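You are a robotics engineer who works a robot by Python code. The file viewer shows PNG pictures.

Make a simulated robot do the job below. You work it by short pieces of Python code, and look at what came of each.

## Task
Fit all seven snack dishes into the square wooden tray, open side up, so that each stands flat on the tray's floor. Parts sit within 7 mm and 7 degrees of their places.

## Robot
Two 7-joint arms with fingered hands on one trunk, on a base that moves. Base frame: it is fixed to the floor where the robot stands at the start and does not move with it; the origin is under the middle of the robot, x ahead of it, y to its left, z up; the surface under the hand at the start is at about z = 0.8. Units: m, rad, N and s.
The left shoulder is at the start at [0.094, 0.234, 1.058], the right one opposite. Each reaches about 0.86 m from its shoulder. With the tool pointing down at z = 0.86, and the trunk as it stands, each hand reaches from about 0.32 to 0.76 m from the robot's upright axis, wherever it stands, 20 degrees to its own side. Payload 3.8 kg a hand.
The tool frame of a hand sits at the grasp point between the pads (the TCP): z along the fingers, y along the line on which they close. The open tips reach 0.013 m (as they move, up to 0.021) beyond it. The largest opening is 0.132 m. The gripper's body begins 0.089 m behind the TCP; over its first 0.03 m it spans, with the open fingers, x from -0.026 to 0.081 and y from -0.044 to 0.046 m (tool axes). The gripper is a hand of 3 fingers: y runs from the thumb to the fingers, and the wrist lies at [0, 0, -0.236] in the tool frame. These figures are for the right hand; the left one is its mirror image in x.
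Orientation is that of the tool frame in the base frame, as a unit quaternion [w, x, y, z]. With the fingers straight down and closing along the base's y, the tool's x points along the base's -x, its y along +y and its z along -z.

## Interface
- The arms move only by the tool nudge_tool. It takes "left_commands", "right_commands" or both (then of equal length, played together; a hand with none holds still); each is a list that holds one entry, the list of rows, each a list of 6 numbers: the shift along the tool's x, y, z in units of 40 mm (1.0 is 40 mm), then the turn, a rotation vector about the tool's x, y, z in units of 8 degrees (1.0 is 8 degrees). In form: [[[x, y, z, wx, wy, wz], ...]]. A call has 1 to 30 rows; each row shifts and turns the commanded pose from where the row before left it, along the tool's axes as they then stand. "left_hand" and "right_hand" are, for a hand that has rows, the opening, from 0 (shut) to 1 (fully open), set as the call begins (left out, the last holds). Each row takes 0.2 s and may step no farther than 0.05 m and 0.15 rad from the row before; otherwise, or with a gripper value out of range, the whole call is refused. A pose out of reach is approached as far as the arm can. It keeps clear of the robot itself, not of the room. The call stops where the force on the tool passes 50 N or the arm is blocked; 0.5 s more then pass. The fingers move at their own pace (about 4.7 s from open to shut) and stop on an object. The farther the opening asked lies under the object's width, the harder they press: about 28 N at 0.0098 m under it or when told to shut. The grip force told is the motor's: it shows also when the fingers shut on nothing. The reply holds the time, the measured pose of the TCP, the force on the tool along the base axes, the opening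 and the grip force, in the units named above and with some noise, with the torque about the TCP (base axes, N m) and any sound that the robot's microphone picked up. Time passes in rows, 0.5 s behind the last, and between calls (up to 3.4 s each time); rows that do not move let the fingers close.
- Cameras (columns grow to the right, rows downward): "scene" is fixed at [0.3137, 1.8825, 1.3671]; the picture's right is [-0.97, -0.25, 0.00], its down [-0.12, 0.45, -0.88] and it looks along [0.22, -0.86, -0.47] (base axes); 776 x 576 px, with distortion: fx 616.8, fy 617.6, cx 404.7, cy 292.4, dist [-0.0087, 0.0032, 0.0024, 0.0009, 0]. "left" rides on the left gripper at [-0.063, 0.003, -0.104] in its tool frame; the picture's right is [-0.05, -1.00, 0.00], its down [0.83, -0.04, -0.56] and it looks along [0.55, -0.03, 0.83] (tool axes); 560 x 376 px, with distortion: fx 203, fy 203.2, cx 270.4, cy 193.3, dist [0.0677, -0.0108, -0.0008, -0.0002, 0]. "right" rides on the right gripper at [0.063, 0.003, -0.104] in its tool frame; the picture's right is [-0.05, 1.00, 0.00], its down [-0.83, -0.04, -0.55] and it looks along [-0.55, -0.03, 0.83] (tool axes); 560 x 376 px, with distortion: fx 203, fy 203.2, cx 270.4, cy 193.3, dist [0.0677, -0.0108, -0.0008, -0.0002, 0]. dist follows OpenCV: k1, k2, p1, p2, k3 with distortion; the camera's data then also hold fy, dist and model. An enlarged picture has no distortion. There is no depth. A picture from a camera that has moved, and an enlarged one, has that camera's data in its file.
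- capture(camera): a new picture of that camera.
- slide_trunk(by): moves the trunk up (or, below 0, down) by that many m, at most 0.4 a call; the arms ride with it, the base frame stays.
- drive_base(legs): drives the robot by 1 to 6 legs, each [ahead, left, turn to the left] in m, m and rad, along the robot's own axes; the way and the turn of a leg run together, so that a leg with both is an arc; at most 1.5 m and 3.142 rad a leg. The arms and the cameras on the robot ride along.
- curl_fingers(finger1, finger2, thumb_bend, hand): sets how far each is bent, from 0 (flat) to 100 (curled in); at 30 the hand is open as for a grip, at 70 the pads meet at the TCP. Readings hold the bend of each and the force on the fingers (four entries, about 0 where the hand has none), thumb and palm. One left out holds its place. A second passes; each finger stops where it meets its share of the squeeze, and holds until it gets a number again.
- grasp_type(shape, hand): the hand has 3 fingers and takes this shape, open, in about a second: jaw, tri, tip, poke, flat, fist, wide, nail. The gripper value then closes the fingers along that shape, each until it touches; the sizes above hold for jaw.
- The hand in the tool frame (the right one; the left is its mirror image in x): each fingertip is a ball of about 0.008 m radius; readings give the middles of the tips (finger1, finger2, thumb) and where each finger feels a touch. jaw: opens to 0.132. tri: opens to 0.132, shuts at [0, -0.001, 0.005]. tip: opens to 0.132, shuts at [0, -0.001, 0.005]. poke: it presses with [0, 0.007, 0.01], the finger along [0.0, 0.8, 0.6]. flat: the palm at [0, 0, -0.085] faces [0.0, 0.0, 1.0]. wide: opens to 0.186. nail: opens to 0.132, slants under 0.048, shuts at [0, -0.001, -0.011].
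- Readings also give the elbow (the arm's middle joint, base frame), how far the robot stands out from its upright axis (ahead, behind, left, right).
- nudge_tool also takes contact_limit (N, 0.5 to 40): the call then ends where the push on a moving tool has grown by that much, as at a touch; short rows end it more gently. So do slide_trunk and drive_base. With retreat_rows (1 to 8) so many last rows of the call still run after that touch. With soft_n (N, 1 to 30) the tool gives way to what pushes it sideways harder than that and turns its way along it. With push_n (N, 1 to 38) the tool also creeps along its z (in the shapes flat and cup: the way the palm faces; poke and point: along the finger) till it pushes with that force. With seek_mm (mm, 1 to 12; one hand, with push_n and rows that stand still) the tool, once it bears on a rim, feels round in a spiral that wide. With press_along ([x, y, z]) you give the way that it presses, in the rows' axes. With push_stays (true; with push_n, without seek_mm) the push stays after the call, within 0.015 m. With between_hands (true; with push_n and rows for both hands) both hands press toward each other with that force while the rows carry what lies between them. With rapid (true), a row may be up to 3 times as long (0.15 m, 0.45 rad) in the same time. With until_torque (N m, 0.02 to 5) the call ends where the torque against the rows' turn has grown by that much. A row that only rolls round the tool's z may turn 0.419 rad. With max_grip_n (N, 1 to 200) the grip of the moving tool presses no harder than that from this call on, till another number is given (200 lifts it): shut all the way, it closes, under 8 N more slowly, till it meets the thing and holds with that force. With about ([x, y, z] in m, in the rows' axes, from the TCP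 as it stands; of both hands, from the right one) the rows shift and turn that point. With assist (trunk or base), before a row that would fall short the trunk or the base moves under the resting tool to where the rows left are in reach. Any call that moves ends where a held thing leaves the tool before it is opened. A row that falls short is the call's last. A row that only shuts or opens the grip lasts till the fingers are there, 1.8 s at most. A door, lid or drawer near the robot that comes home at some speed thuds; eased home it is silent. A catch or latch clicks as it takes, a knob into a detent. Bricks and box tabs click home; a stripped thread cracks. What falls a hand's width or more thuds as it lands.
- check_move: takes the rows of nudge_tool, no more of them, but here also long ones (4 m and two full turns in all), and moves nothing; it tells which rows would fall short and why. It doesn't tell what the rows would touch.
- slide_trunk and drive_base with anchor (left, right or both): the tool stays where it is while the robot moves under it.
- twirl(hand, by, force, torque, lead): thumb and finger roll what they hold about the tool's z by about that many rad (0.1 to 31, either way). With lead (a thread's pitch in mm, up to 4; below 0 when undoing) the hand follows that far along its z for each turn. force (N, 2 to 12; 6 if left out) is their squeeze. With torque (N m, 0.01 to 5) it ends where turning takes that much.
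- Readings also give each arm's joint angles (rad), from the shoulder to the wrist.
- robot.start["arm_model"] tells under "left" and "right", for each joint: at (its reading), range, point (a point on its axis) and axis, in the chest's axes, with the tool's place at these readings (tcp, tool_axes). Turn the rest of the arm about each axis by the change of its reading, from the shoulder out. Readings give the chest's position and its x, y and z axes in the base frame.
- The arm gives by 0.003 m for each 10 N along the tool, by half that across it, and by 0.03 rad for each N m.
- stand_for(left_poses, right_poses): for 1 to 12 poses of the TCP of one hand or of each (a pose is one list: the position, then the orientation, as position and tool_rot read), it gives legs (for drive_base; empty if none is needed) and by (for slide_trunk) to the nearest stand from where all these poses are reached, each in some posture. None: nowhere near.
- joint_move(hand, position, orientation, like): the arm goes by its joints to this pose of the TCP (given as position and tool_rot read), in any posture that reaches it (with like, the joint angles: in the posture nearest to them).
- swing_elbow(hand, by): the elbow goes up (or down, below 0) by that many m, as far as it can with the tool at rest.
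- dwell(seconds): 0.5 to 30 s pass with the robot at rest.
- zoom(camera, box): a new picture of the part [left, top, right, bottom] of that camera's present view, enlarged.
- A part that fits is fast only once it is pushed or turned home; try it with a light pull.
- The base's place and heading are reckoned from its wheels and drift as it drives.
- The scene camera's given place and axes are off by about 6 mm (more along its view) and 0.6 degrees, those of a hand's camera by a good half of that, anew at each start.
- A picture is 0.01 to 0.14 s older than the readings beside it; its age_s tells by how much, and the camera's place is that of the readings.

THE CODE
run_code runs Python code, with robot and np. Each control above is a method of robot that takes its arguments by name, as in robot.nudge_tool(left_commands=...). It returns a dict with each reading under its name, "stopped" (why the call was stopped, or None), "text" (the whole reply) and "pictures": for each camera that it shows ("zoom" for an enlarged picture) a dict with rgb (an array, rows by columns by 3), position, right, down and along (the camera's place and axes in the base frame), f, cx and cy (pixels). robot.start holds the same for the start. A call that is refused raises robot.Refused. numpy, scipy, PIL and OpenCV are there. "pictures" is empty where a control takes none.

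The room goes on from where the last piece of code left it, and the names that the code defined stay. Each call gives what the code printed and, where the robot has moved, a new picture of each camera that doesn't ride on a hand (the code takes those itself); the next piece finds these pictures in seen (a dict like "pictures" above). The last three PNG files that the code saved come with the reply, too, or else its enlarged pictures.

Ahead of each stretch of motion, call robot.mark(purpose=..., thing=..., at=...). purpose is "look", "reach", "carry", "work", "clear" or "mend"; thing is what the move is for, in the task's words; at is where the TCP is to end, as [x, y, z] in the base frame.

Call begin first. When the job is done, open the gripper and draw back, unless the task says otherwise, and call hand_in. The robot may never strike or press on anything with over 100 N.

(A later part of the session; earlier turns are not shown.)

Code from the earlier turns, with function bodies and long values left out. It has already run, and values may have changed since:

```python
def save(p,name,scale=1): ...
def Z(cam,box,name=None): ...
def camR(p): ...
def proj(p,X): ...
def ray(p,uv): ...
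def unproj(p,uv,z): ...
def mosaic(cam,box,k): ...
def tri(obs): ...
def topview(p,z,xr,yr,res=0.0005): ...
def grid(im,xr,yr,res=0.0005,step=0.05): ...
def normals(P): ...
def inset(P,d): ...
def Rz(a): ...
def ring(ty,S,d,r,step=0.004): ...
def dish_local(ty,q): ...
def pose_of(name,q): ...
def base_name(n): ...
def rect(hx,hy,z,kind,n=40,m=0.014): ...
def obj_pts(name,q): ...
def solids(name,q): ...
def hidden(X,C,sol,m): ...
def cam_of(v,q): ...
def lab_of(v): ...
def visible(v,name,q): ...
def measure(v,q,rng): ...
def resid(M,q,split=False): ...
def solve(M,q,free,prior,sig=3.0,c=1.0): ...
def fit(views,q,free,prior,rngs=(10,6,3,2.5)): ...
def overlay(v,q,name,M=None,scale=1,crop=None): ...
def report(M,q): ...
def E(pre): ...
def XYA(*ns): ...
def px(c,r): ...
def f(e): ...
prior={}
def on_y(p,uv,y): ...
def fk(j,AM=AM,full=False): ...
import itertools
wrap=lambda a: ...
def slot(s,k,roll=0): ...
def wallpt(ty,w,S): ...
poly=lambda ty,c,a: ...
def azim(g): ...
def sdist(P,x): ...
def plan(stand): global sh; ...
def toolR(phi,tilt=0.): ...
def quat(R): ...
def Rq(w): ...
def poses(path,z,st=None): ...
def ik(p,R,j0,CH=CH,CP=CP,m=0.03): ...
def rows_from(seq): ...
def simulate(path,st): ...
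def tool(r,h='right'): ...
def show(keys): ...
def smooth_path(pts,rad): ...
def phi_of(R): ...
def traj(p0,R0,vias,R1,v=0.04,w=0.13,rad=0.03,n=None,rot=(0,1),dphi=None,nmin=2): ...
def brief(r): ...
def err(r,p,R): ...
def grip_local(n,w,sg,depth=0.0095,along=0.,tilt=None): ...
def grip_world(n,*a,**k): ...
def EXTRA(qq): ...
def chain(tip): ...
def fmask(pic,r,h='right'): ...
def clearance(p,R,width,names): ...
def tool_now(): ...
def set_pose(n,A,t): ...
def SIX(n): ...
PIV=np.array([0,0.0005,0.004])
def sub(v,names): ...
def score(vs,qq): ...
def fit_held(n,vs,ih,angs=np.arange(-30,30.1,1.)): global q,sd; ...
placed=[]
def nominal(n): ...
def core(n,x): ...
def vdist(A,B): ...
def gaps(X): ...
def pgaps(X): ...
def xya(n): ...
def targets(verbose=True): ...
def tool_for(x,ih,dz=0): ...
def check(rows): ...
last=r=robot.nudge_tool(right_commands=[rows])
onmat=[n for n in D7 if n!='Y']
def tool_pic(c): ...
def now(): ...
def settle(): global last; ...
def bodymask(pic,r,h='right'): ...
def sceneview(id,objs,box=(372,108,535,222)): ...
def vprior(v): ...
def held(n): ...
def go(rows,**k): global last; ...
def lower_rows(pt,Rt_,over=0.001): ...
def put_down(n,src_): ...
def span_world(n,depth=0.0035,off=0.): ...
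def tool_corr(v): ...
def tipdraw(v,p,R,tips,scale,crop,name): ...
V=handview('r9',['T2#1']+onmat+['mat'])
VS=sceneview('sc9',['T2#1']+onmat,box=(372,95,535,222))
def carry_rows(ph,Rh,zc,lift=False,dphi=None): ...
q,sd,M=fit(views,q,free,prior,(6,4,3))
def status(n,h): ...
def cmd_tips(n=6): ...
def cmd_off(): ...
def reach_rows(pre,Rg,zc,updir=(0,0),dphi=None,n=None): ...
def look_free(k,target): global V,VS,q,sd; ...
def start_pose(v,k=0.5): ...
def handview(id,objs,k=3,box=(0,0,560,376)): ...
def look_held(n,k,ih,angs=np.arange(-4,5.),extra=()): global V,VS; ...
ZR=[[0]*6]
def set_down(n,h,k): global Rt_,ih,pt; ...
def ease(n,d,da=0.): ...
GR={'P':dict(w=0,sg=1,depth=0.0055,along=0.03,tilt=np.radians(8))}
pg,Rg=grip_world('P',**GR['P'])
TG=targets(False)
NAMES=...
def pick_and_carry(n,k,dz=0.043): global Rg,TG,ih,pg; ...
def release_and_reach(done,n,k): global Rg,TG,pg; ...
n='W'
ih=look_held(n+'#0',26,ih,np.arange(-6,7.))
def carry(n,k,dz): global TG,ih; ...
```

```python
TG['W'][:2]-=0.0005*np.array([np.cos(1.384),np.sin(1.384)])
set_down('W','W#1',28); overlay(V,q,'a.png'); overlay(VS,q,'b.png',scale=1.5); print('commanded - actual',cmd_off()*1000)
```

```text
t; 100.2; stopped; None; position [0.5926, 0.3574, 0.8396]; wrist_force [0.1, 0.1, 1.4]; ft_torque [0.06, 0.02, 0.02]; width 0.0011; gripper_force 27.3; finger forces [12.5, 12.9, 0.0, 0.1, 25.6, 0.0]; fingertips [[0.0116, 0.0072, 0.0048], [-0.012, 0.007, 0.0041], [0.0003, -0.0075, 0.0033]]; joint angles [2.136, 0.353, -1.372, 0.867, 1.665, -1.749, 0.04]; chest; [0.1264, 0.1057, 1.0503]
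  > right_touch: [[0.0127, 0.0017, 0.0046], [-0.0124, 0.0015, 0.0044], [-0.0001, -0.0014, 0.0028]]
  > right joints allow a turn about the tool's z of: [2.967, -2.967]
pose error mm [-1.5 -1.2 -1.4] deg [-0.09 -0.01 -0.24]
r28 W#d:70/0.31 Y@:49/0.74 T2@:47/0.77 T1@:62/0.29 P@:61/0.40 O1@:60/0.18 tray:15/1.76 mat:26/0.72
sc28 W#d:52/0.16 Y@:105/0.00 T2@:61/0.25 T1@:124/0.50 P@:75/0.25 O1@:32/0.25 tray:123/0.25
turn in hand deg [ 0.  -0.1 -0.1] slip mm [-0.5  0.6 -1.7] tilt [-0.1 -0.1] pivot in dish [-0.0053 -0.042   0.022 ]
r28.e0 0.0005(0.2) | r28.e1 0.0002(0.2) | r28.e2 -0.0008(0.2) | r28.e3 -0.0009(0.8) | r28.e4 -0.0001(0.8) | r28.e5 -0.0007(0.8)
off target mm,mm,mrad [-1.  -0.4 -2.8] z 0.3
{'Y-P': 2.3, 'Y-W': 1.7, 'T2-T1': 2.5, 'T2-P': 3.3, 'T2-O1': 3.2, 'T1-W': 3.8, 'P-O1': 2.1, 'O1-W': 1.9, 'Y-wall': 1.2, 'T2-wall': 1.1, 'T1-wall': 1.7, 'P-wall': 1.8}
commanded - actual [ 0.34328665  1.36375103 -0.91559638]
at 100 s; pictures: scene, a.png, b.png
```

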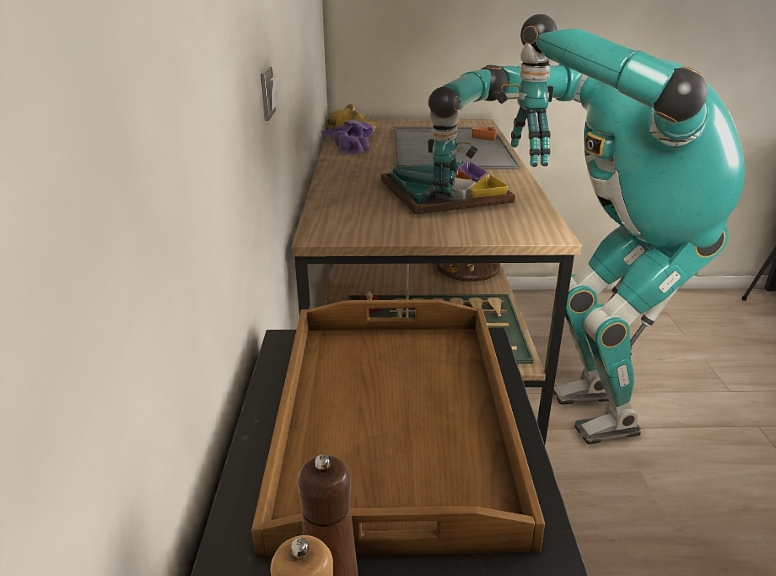

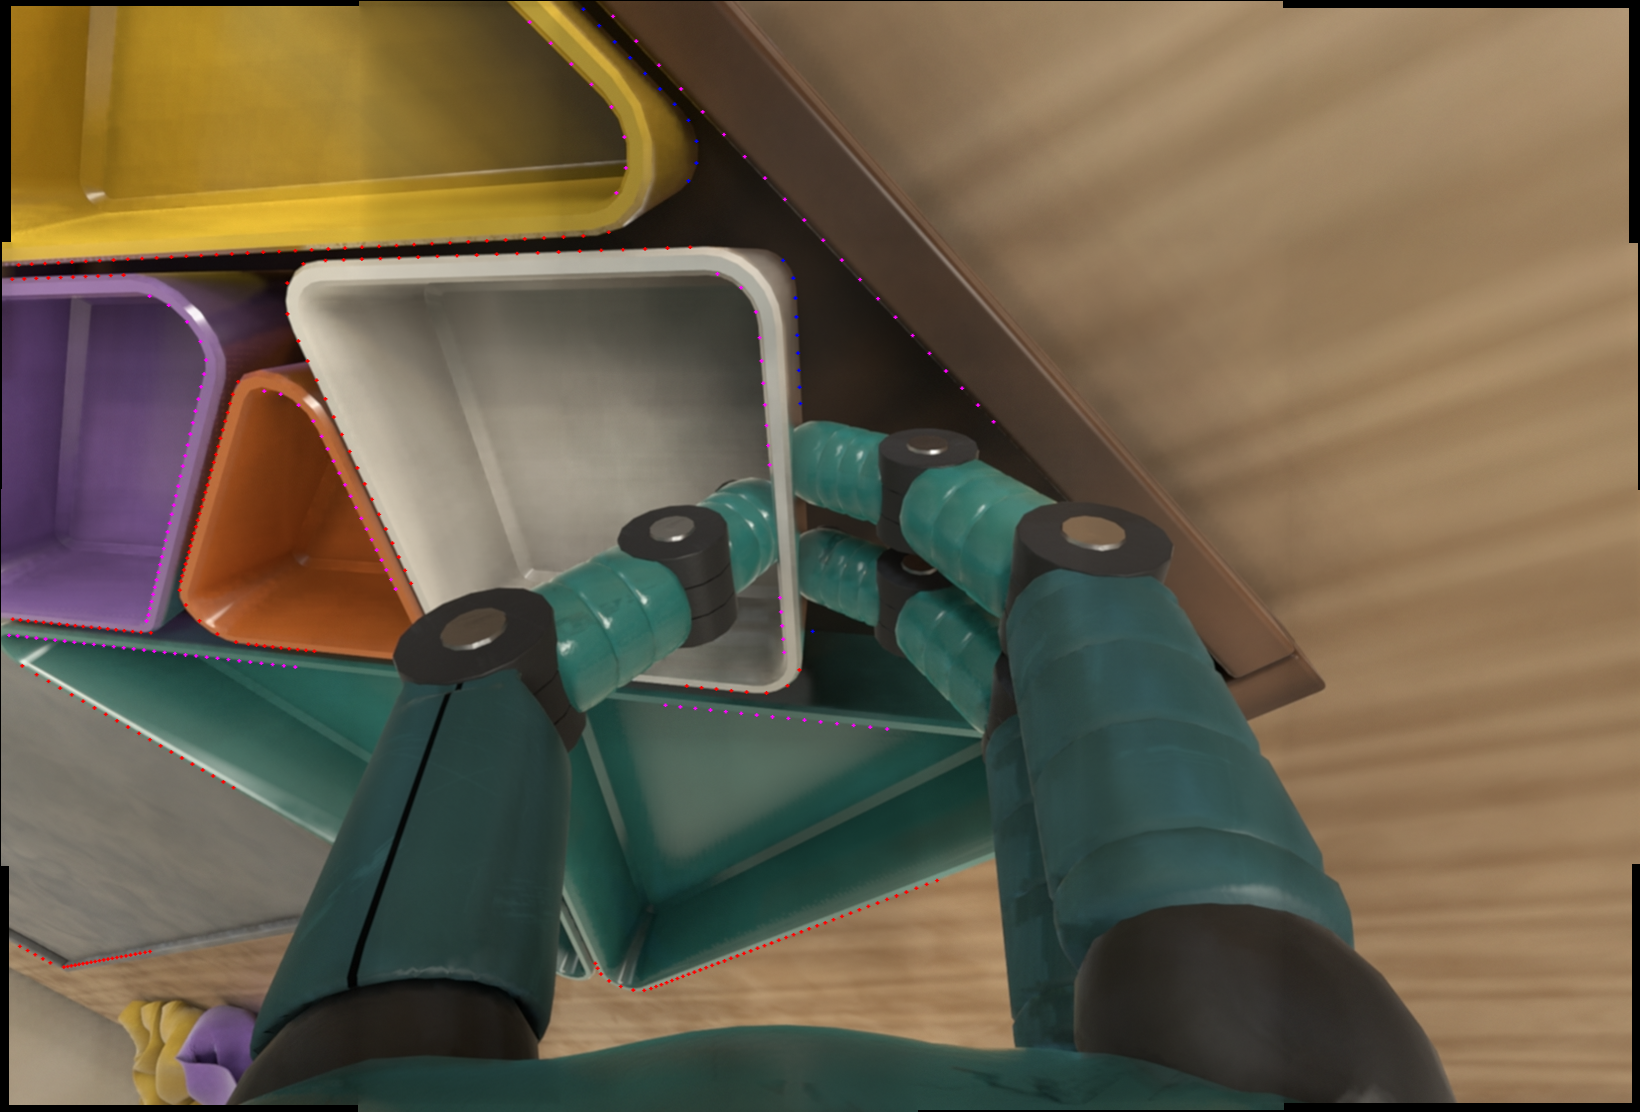

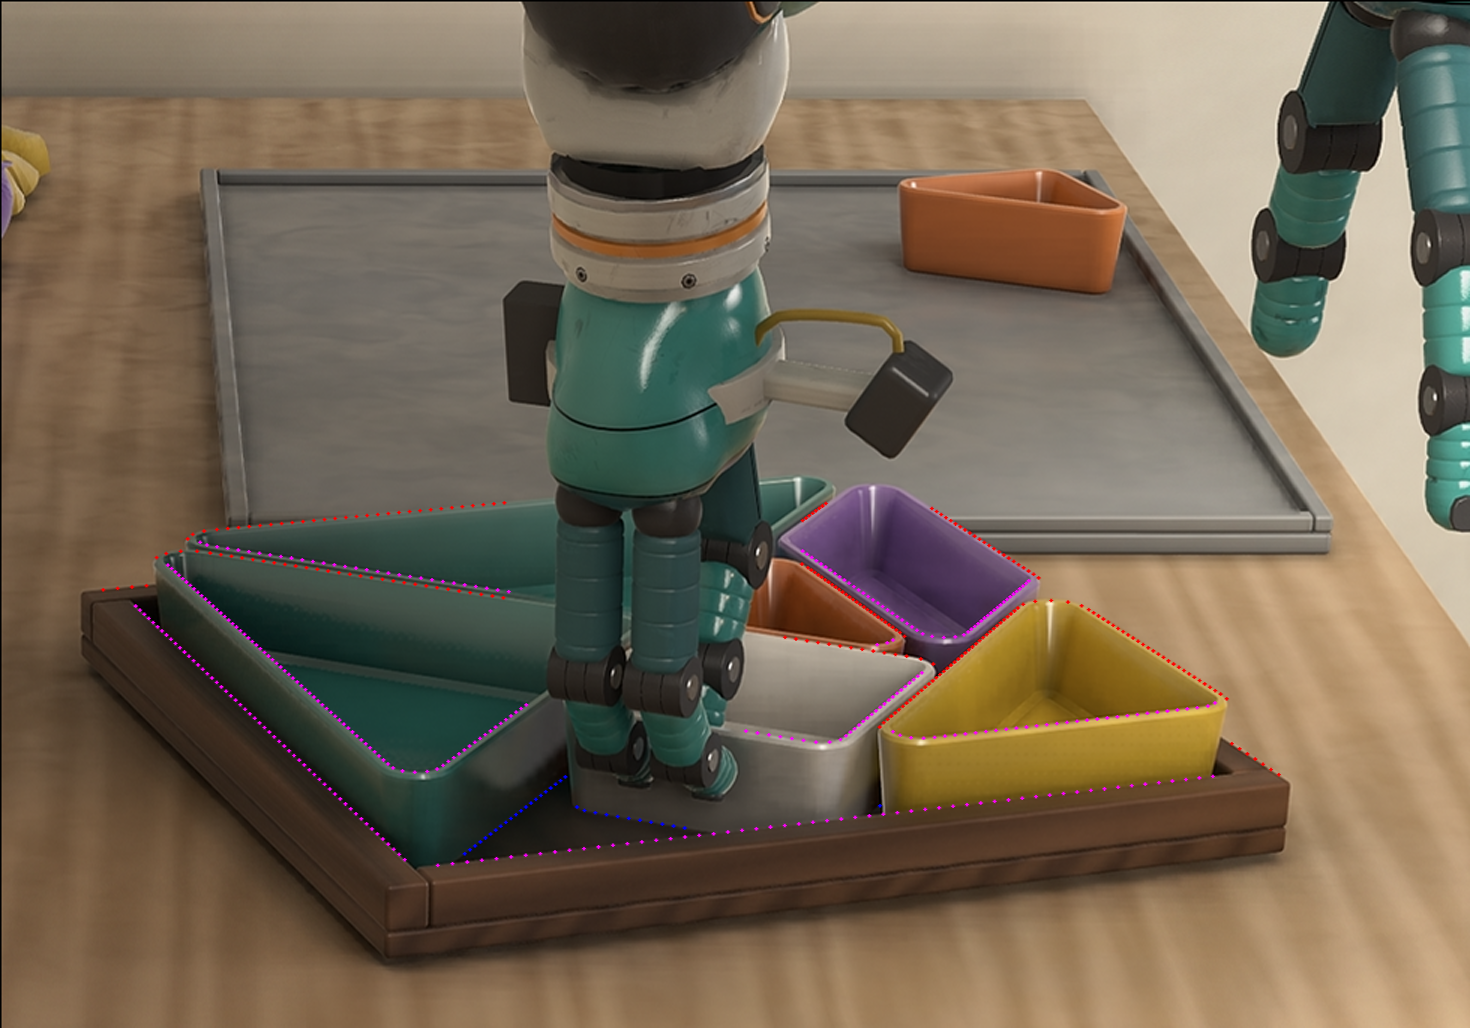

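```python
GR['O2']=dict(w=0,sg=1,depth=0.0023,along=0.0,tilt=np.radians(4.5))
release_and_reach('W','O2',29)
# test the carry before gripping
gl=grip_local('O2',**GR['O2']); ihx=(gl[1].T,-gl[1].T@gl[0]); a,b=tool_for(TG['O2'],ihx); p,R=tool(last)
print(robot.check_move(right_commands=[rows_from([(p,R),(pg,Rg),(np.r_[pg[:2],0.903],Rg),(np.r_[a[:2],0.903],b),(a,b)])])['text'])
```

```text
{'Y-P': 2.3, 'Y-W': 1.7, 'T2-T1': 2.5, 'T2-P': 3.3, 'T2-O1': 3.2, 'T1-W': 3.8, 'T1-O2': 3.3, 'P-O1': 2.1, 'O1-W': 1.9, 'W-O2': 3.3, 'Y-wall': 1.2, 'T2-wall': 1.1, 'T1-wall': 1.7, 'P-wall': 1.8, 'O2-wall': 2.4}
at place [0.597 0.405 0.843] 124.39010979501333 {'Y@': 68.9, 'T2@': 108.9, 'T1@': 20.8, 'P@': 135.2, 'O1@': 106.7, 'W@': 20.8, 'O2@': 10.2, 'tray': 4.1}
at pick [ 0.596 -0.308  0.84 ] 79.10044715031057 {'O2': 10.2}
t; 101.6; stopped; None; position [0.5908, 0.3572, 0.8378]; wrist_force [0.2, -0.1, 0.6]; ft_torque [0.02, -0.02, 0.04]; width 0.0215; gripper_force 0.1; finger forces [0.0, 0.0, 0.1, 0.1, 0.0, 0.1]; fingertips [[0.0126, 0.0185, 0.0047], [-0.0109, 0.017, 0.0052], [-0.0003, -0.0194, 0.0039]]; joint angles [2.135, 0.351, -1.374, 0.866, 1.665, -1.749, 0.04]; chest; [0.1265, 0.1058, 1.0503]
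  > right joints allow a turn about the tool's z of: [2.967, -2.967]
26
t; 107.2; stopped; None; position [0.5958, -0.3034, 0.8798]; wrist_force [0.9, 0.1, -0.1]; ft_torque [0.02, -0.01, 0.02]; width 0.0219; gripper_force 0.1; finger forces [0.0, 0.0, 0.1, 0.1, 0.1, 0.0]; fingertips [[0.0126, 0.0185, 0.0047], [-0.0121, 0.0178, 0.0054], [-0.0003, -0.0194, 0.0039]]; joint angles [1.805, 2.375, -1.517, 1.979, 1.827, -1.419, -0.929]; chest; [0.1265, 0.1058, 1.0508]
  > right joints allow a turn about the tool's z of: [4.014, -2.094]
pose error mm [-1.  2. -5.] deg [ 0.07  0.38 -0.15]
r29 O2:62/0.18 mat:74/0.40
sc29 O2:104/0.47 Y@:105/0.00 T2@:139/0.25 T1@:158/0.50 P@:95/0.25 O1@:75/0.25 W@:99/0.24 tray:123/0.25
r29.e0 -0.0000(0.4) | r29.e1 0.0008(0.3) | r29.e2 -0.0002(0.4) | r29.e3 -0.0010(0.9) | r29.e4 -0.0001(0.9) | r29.e5 -0.0001(0.9)
['O2.x', 'O2.y', 'O2.a', 'W@.x', 'W@.y', 'W@.a'] [-0.3  0.1 -0.2  0.2 -0.3 -0.6]
every row is in reach
right fingertips at the last pose, as now bent (base frame): [[0.576, 0.412, 0.84], [0.596, 0.426, 0.84], [0.607, 0.389, 0.844]]
at 107 s; pictures: scene, a.png, b.png
```

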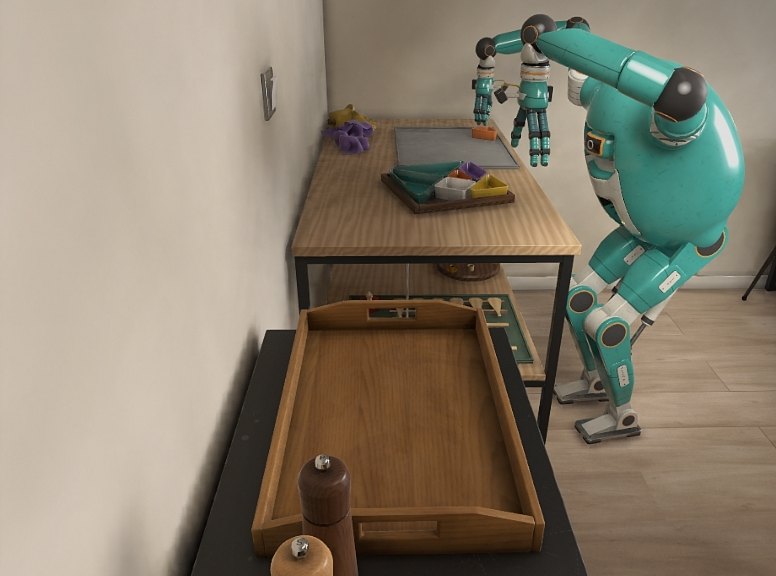

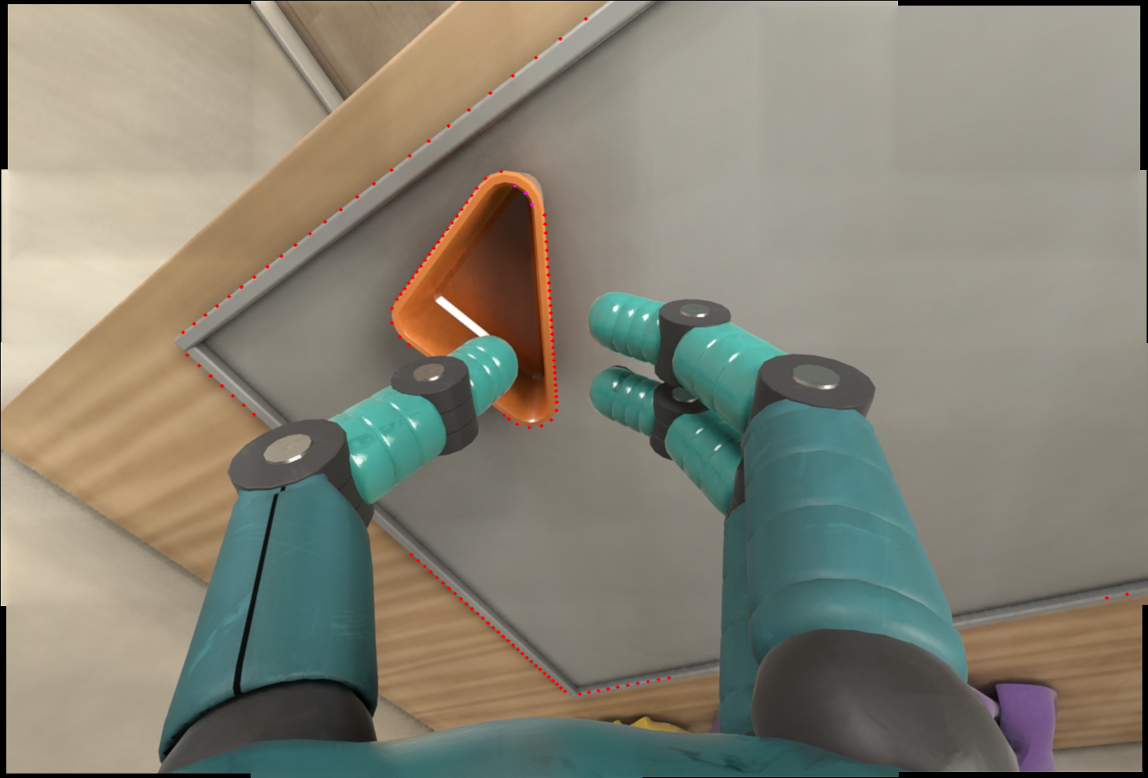

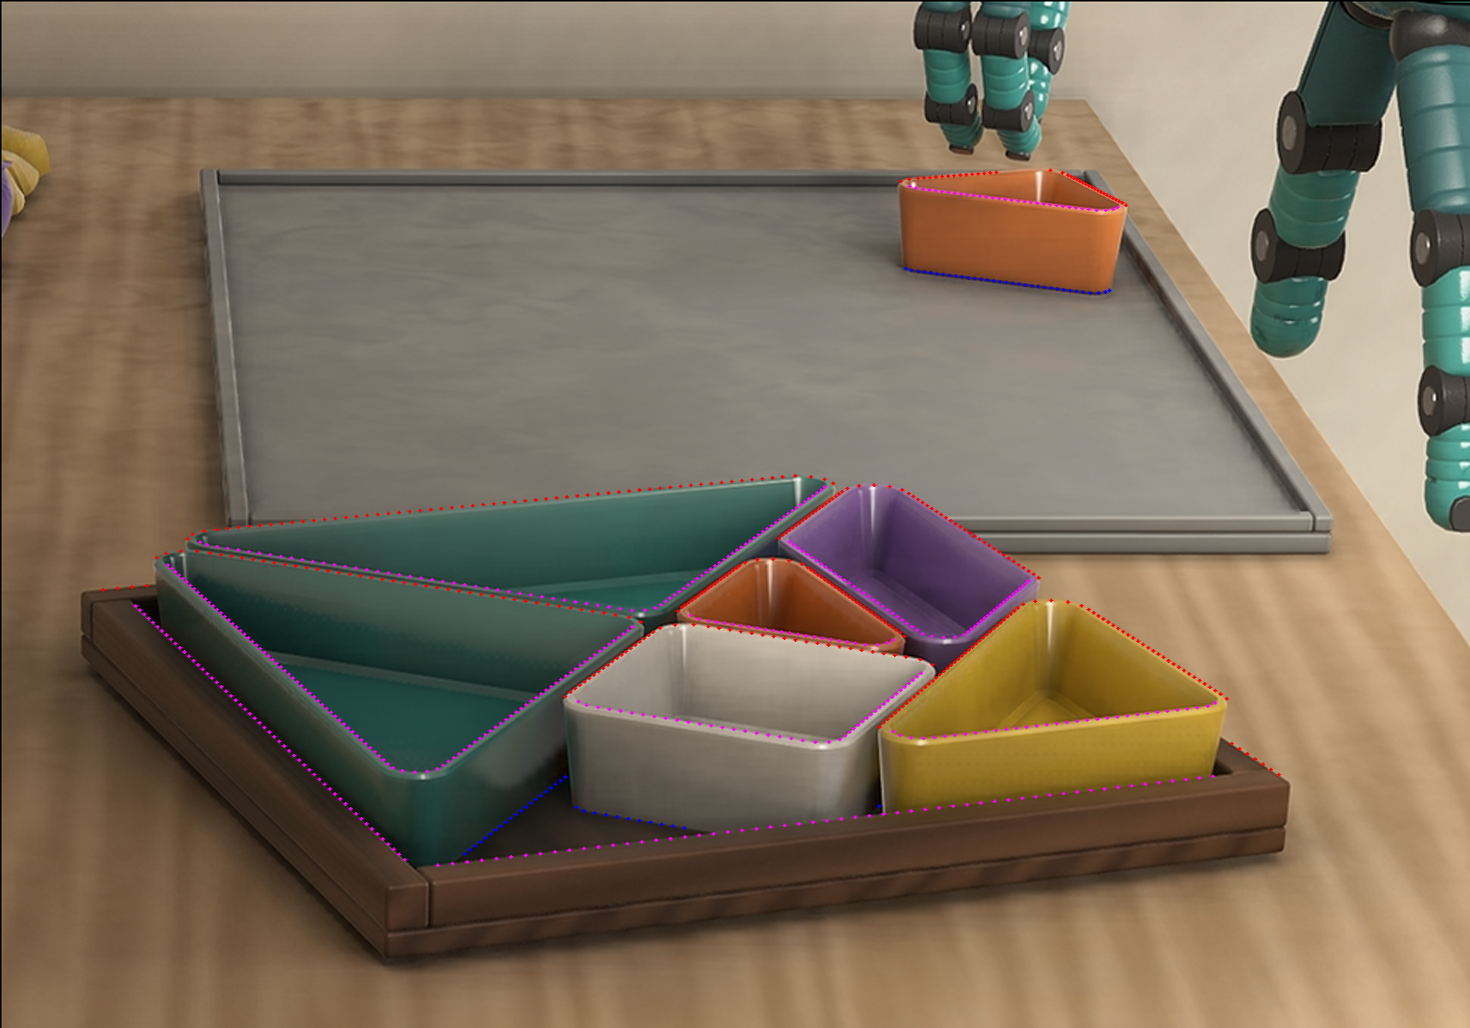

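```python
n='O2'; pg,Rg=grip_world(n,**GR[n]); p,R=start_pose(V,0.85); print(p,tool_corr(V)[0])
go(traj(p,R,[pg-Rg[:,2]*0.025,pg],Rg,n=5,rot=(0,0.5))); err(last,pg,Rg)
assert last['stopped'] is None and np.linalg.norm(tool(last)[0]-pg)<0.0035 and abs(tool(last)[0][2]-pg[2])<0.0016 and max(last['right_finger forces'])<1
go(ZR,right_hand=0)
ih=held(n); onmat.remove(n); ih=look_held(n+'#0',30,ih,np.arange(-6,7.)); overlay(V,q,'a.png',scale=0.7); overlay(VS,q,'b.png',scale=4,crop=(560,40,800,220))
```

```text
[ 0.59720714 -0.30371668  0.87843989] [ 0.59596264 -0.30334057  0.87756829]
t; 108.7; stopped; None; position [0.5938, -0.309, 0.8397]; wrist_force [0.1, -0.1, 0.5]; ft_torque [0.01, -0.02, -0.03]; width 0.0219; gripper_force 0.1; finger forces [0.0, 0.0, 0.0, 0.0, 0.0, 0.0]; fingertips [[0.0126, 0.0185, 0.0047], [-0.0121, 0.0178, 0.0054], [-0.0003, -0.0194, 0.0039]]; joint angles [1.77, 2.361, -1.62, 1.995, 1.785, -1.276, -0.939]; chest; [0.1264, 0.1058, 1.0508]
  > right joints allow a turn about the tool's z of: [4.014, -2.094]
pose error mm [-1.3 -1.2 -1.3] deg [ 0.2  -0.1   0.23]
t; 110.3; stopped; None; position [0.5939, -0.3092, 0.8398]; wrist_force [-0.4, -0.1, 0.6]; ft_torque [0.01, 0.08, -0.02]; width 0.0021; gripper_force 27.8; finger forces [13.0, 11.2, 0.1, 0.0, 23.9, 0.1]; fingertips [[0.0122, 0.0054, 0.0045], [-0.0113, 0.0059, 0.0036], [-0.0003, -0.0082, 0.003]]; joint angles [1.77, 2.361, -1.62, 1.993, 1.787, -1.276, -0.939]; chest; [0.1264, 0.1058, 1.0507]
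  > right_touch: [[0.0115, 0.0004, 0.0032], [-0.0116, 0.0016, 0.004], [0.0002, -0.0033, 0.0029]]
  > right joints allow a turn about the tool's z of: [4.014, -2.094]
r30 O2#0:27/0.05 mat:50/0.23
sc30 O2#0:62/0.45 Y@:105/0.00 T2@:139/0.25 T1@:159/0.50 P@:98/0.25 O1@:75/0.25 W@:99/0.25 tray:123/0.25
turn in hand deg [ 0.6 -0.8 -0.6] slip mm [-0.6  1.1 -1.3] tilt [-0.8 -0.7] pivot in dish [ 0.0016 -0.0166  0.0242]
r30.e0 0.0001(0.4) | r30.e1 0.0001(0.3) | r30.e2 0.0000(0.4) | r30.e3 -0.0000(0.9) | r30.e4 0.0001(0.9) | r30.e5 -0.0002(0.9)
at 110 s; pictures: scene, a.png, b.png
```

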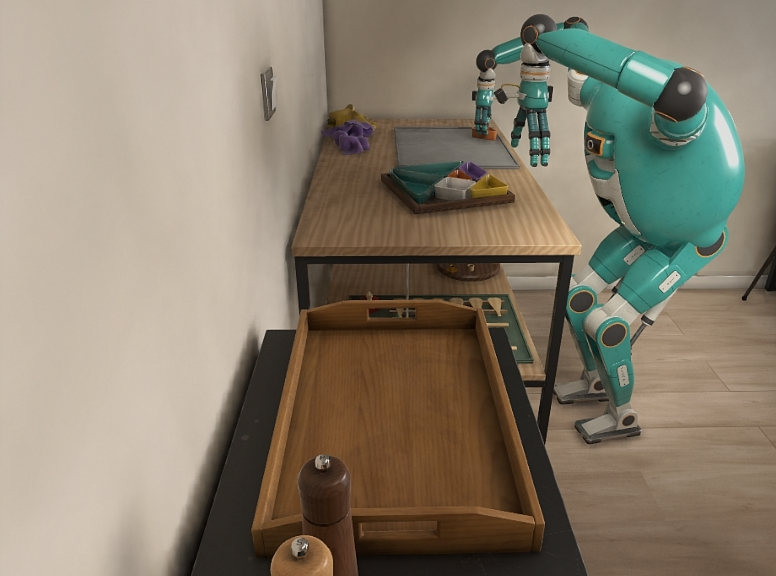

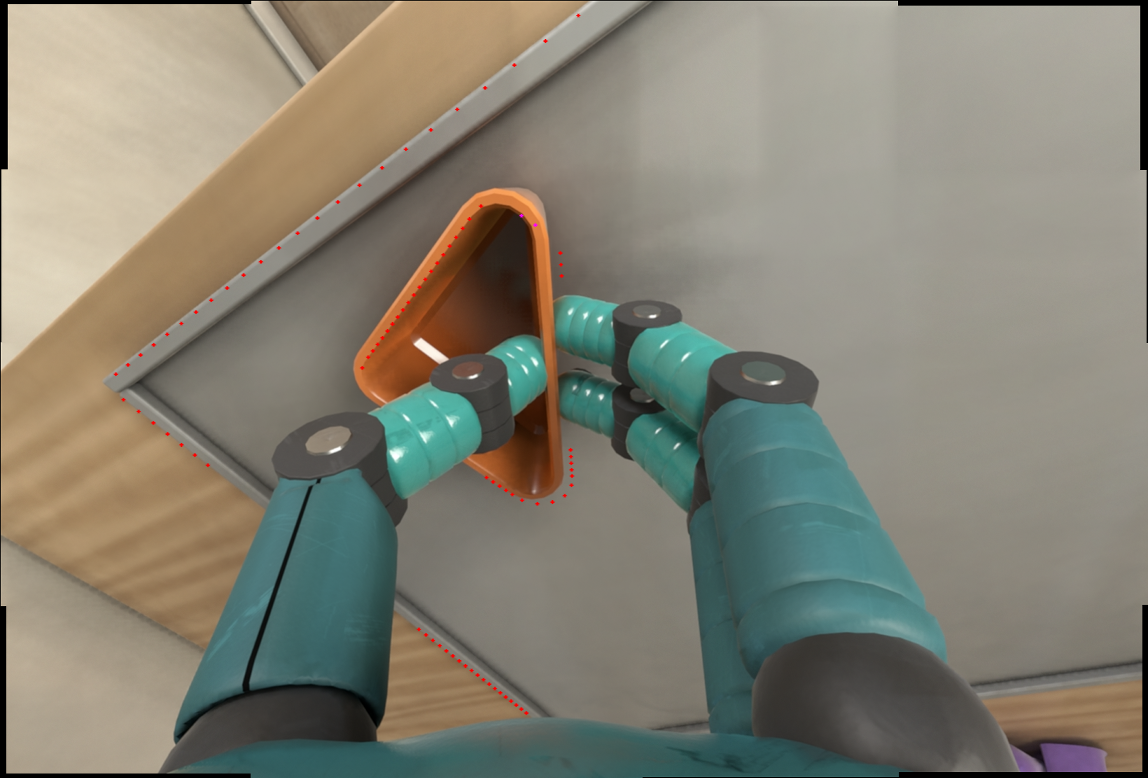

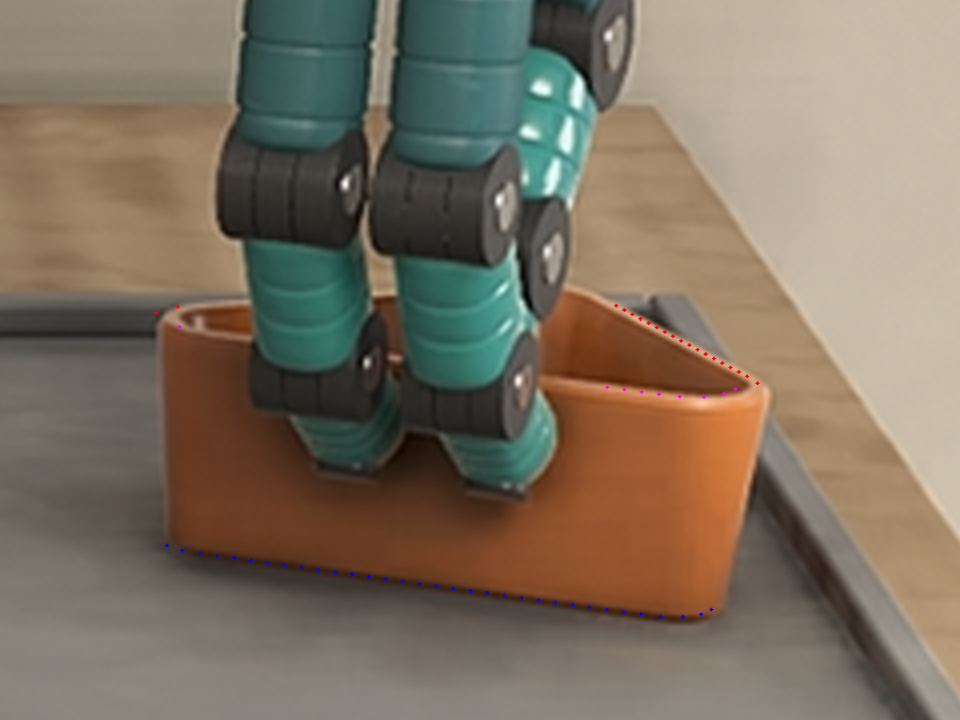

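```python
ih=held('O2'); ih=(ih[0],ih[1]+[0,-0.0015,0]); ih=fit_held('O2#0',[V,VS],ih,[0]); overlay(V,q,'c.png',scale=0.7)
piv=ih[0].T@(PIV-ih[1]); assert abs(piv[1]+0.0193)<0.0015
carry('O2',31,0.042)
```

```text
r30 O2#0:46/0.22 mat:50/0.30
sc30 O2#0:63/0.27 Y@:105/0.00 T2@:139/0.25 T1@:159/0.50 P@:98/0.25 O1@:75/0.25 W@:99/0.25 tray:123/0.25
turn in hand deg [-0.6 -0.8 -0.4] slip mm [ 0.9  0.2 -0.7] tilt [ 0.5 -0.9] pivot in dish [ 0.0001 -0.019   0.0246]
{'Y-P': 2.3, 'Y-W': 1.9, 'T2-T1': 2.5, 'T2-P': 3.3, 'T2-O1': 3.2, 'T1-W': 3.5, 'T1-O2': 3.4, 'P-O1': 2.1, 'O1-W': 1.6, 'W-O2': 3.4, 'Y-wall': 1.2, 'T2-wall': 1.1, 'T1-wall': 1.7, 'P-wall': 1.8, 'O2-wall': 2.5}
27
t; 116.1; stopped; None; position [0.598, 0.4057, 0.8834]; wrist_force [-0.6, -0.9, -1.3]; ft_torque [0.06, 0.02, -0.03]; width 0.0019; gripper_force 28.0; finger forces [13.0, 11.7, 0.0, 0.0, 24.6, 0.0]; fingertips [[0.0122, 0.0054, 0.0045], [-0.0113, 0.0059, 0.0036], [-0.0003, -0.0082, 0.003]]; joint angles [2.215, 0.257, -1.307, 0.707, 1.588, -1.714, -0.796]; chest; [0.1273, 0.1066, 1.0508]
  > right_touch: [[0.0114, 0.001, 0.0046], [-0.0126, 0.0012, 0.0041], [-0.0001, -0.0027, 0.003]]
  > right joints allow a turn about the tool's z of: [3.84, -2.094]
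pose error mm [ 1.4  2.  -1.1] deg [ 0.09 -0.08  0.23]
commanded - actual [-0.0952314  -0.34350847  1.71510103]
r31 O2#1:45/0.49 T2@:11/1.16 T1@:81/0.66 O1@:9/0.14 W@:40/0.52 tray:18/1.44
sc31 O2#1:64/0.23 Y@:105/0.00 T2@:68/0.25 T1@:108/0.50 P@:86/0.25 O1@:44/0.25 W@:54/0.25 tray:123/0.25
turn in hand deg [ 1.  -0.7 -0.9] slip mm [ 0.1 -0.  -0.5] tilt [-0.4 -1.2] pivot in dish [-0.0001 -0.019   0.024 ]
r31.e0 0.0001(0.3) | r31.e1 0.0001(0.3) | r31.e2 -0.0002(0.3) | r31.e3 -0.0000(0.9) | r31.e4 0.0002(0.9) | r31.e5 -0.0001(0.9)
off target mm,mm,mrad [ 2.1  2.  20.5] z 41.8
{'Y-P': 2.3, 'Y-W': 1.9, 'T2-T1': 2.5, 'T2-P': 3.3, 'T2-O1': 3.2, 'T1-W': 3.5, 'T1-O2': 1.4, 'P-O1': 2.1, 'O1-W': 1.6, 'W-O2': 5.2, 'Y-wall': 1.2, 'T2-wall': 1.1, 'T1-wall': 1.7, 'P-wall': 1.8, 'O2-wall': 1.2}
{'Y@': 69.3, 'T2@': 107.0, 'T1@': 19.5, 'P@': 134.3, 'O1@': 105.2, 'W@': 19.5, 'tray': 1.5}
at 116 s; pictures: scene, c.png, a.png, b.png
```

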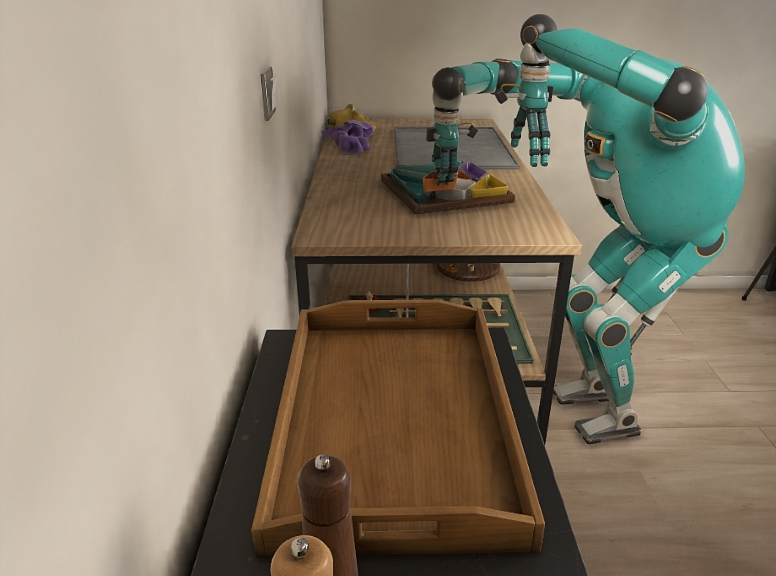

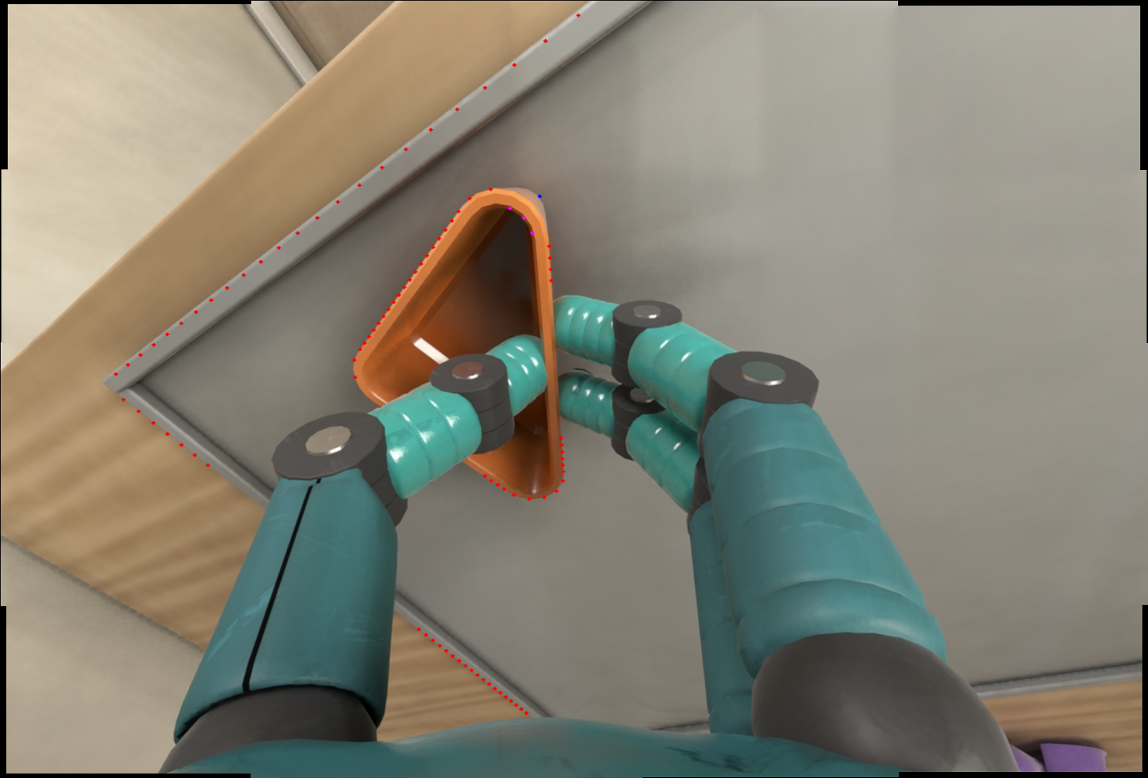

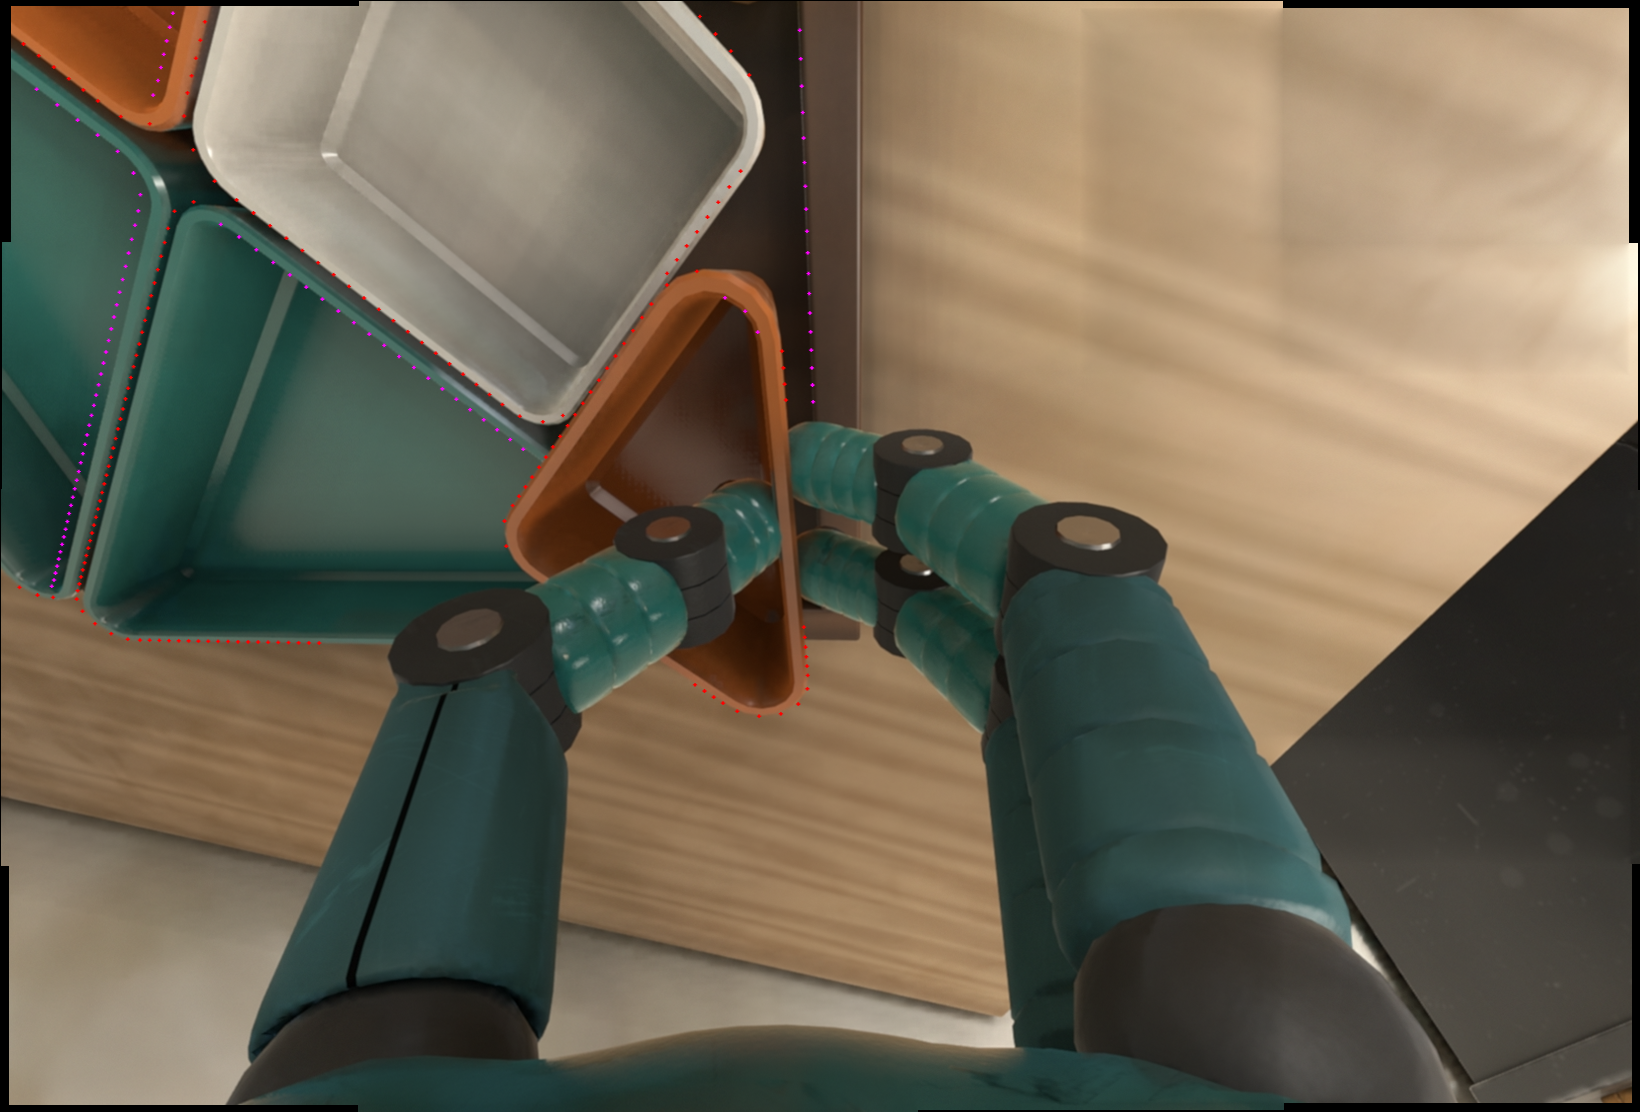

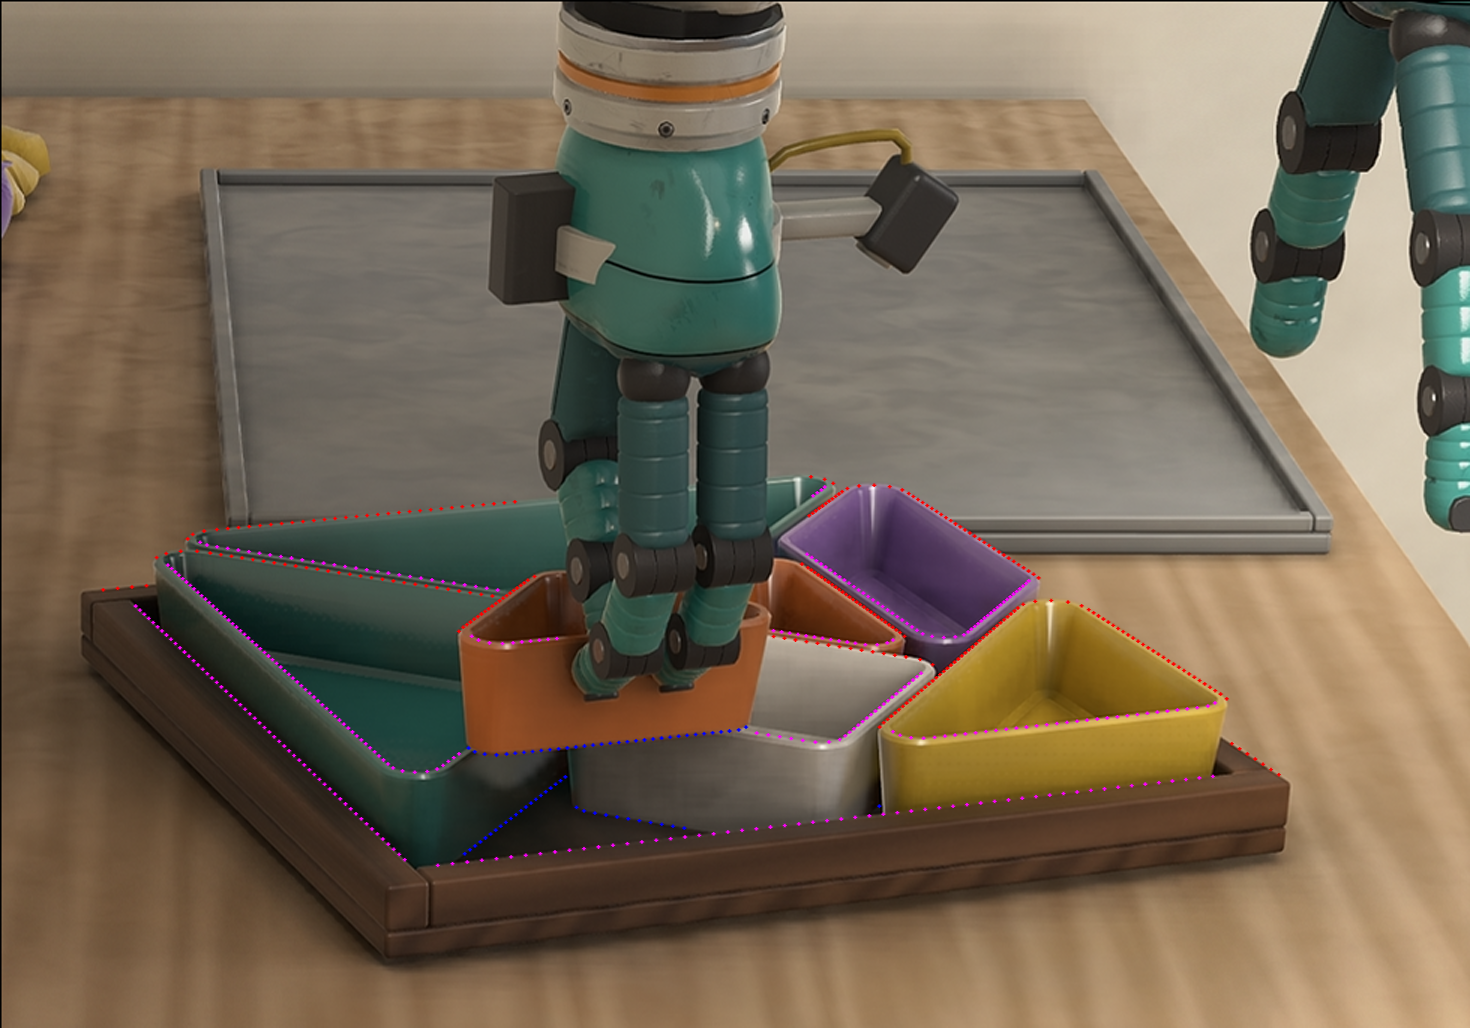

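```python
def refit_view(n):
    global q,sd,ih
    vs=sub(V,[o for o in V['objs'] if o!=n]); ks=E(V['id']); pr={**prior,**{k:(0,0.0015) for k in ks}}; out=[]
    for d in itertools.product((-0.0015,0,0.0015),repeat=3):
        qq=dict(q); qq.update(zip(ks,list(d)+[0,0,0])); qq,_,M=fit([vs],qq,ks,pr,(5,3)); out.append((score([vs],qq),qq))
    out.sort(key=lambda x:-x[0]); print([round(o[0]) for o in out[:6]]); c0=cam_of(V,q)['position']; q=out[0][1]
    fr=list(ks)
    if n:
        d=cam_of(V,q)['position']-c0
        for s,x in zip(('.x','.y','.z'),d): q[n+s]+=x
        fr+=SIX(n)
    q,sd,M=fit([V,VS],q,fr,pr,(6,4,3)); report(M,q); show(ks)
refit_view('O2#1'); status('O2','O2#1'); print(np.degrees([q['O2#1.rx'],q['O2#1.ry']])); overlay(V,q,'a.png',crop=(0,0,1100,800)); overlay(VS,q,'b.png',scale=3,crop=(260,340,600,600))
```

```text
[179, 177, 174, 172, 165, 160]
r31 O2#1:45/0.30 T2@:36/3.03 T1@:84/0.46 O1@:16/0.18 W@:40/0.65 tray:19/2.83
sc31 O2#1:63/0.27 Y@:105/0.00 T2@:68/0.25 T1@:109/0.50 P@:86/0.25 O1@:44/0.25 W@:54/0.25 tray:123/0.25
r31.e0 -0.0002(0.4) | r31.e1 -0.0002(0.4) | r31.e2 -0.0015(0.4) | r31.e3 0.0001(1.4) | r31.e4 -0.0003(1.3) | r31.e5 0.0001(1.3)
off target mm,mm,mrad [ 2.   1.  21.3] z 41.8
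{'Y-P': 2.3, 'Y-W': 1.9, 'T2-T1': 2.5, 'T2-P': 3.3, 'T2-O1': 3.2, 'T1-W': 3.5, 'T1-O2': 1.3, 'P-O1': 2.1, 'O1-W': 1.6, 'W-O2': 4.2, 'Y-wall': 1.2, 'T2-wall': 1.1, 'T1-wall': 1.7, 'P-wall': 1.8, 'O2-wall': 2.0}
[-0.61127893 -1.82920285]
at 116 s; pictures: a.png, b.png
```

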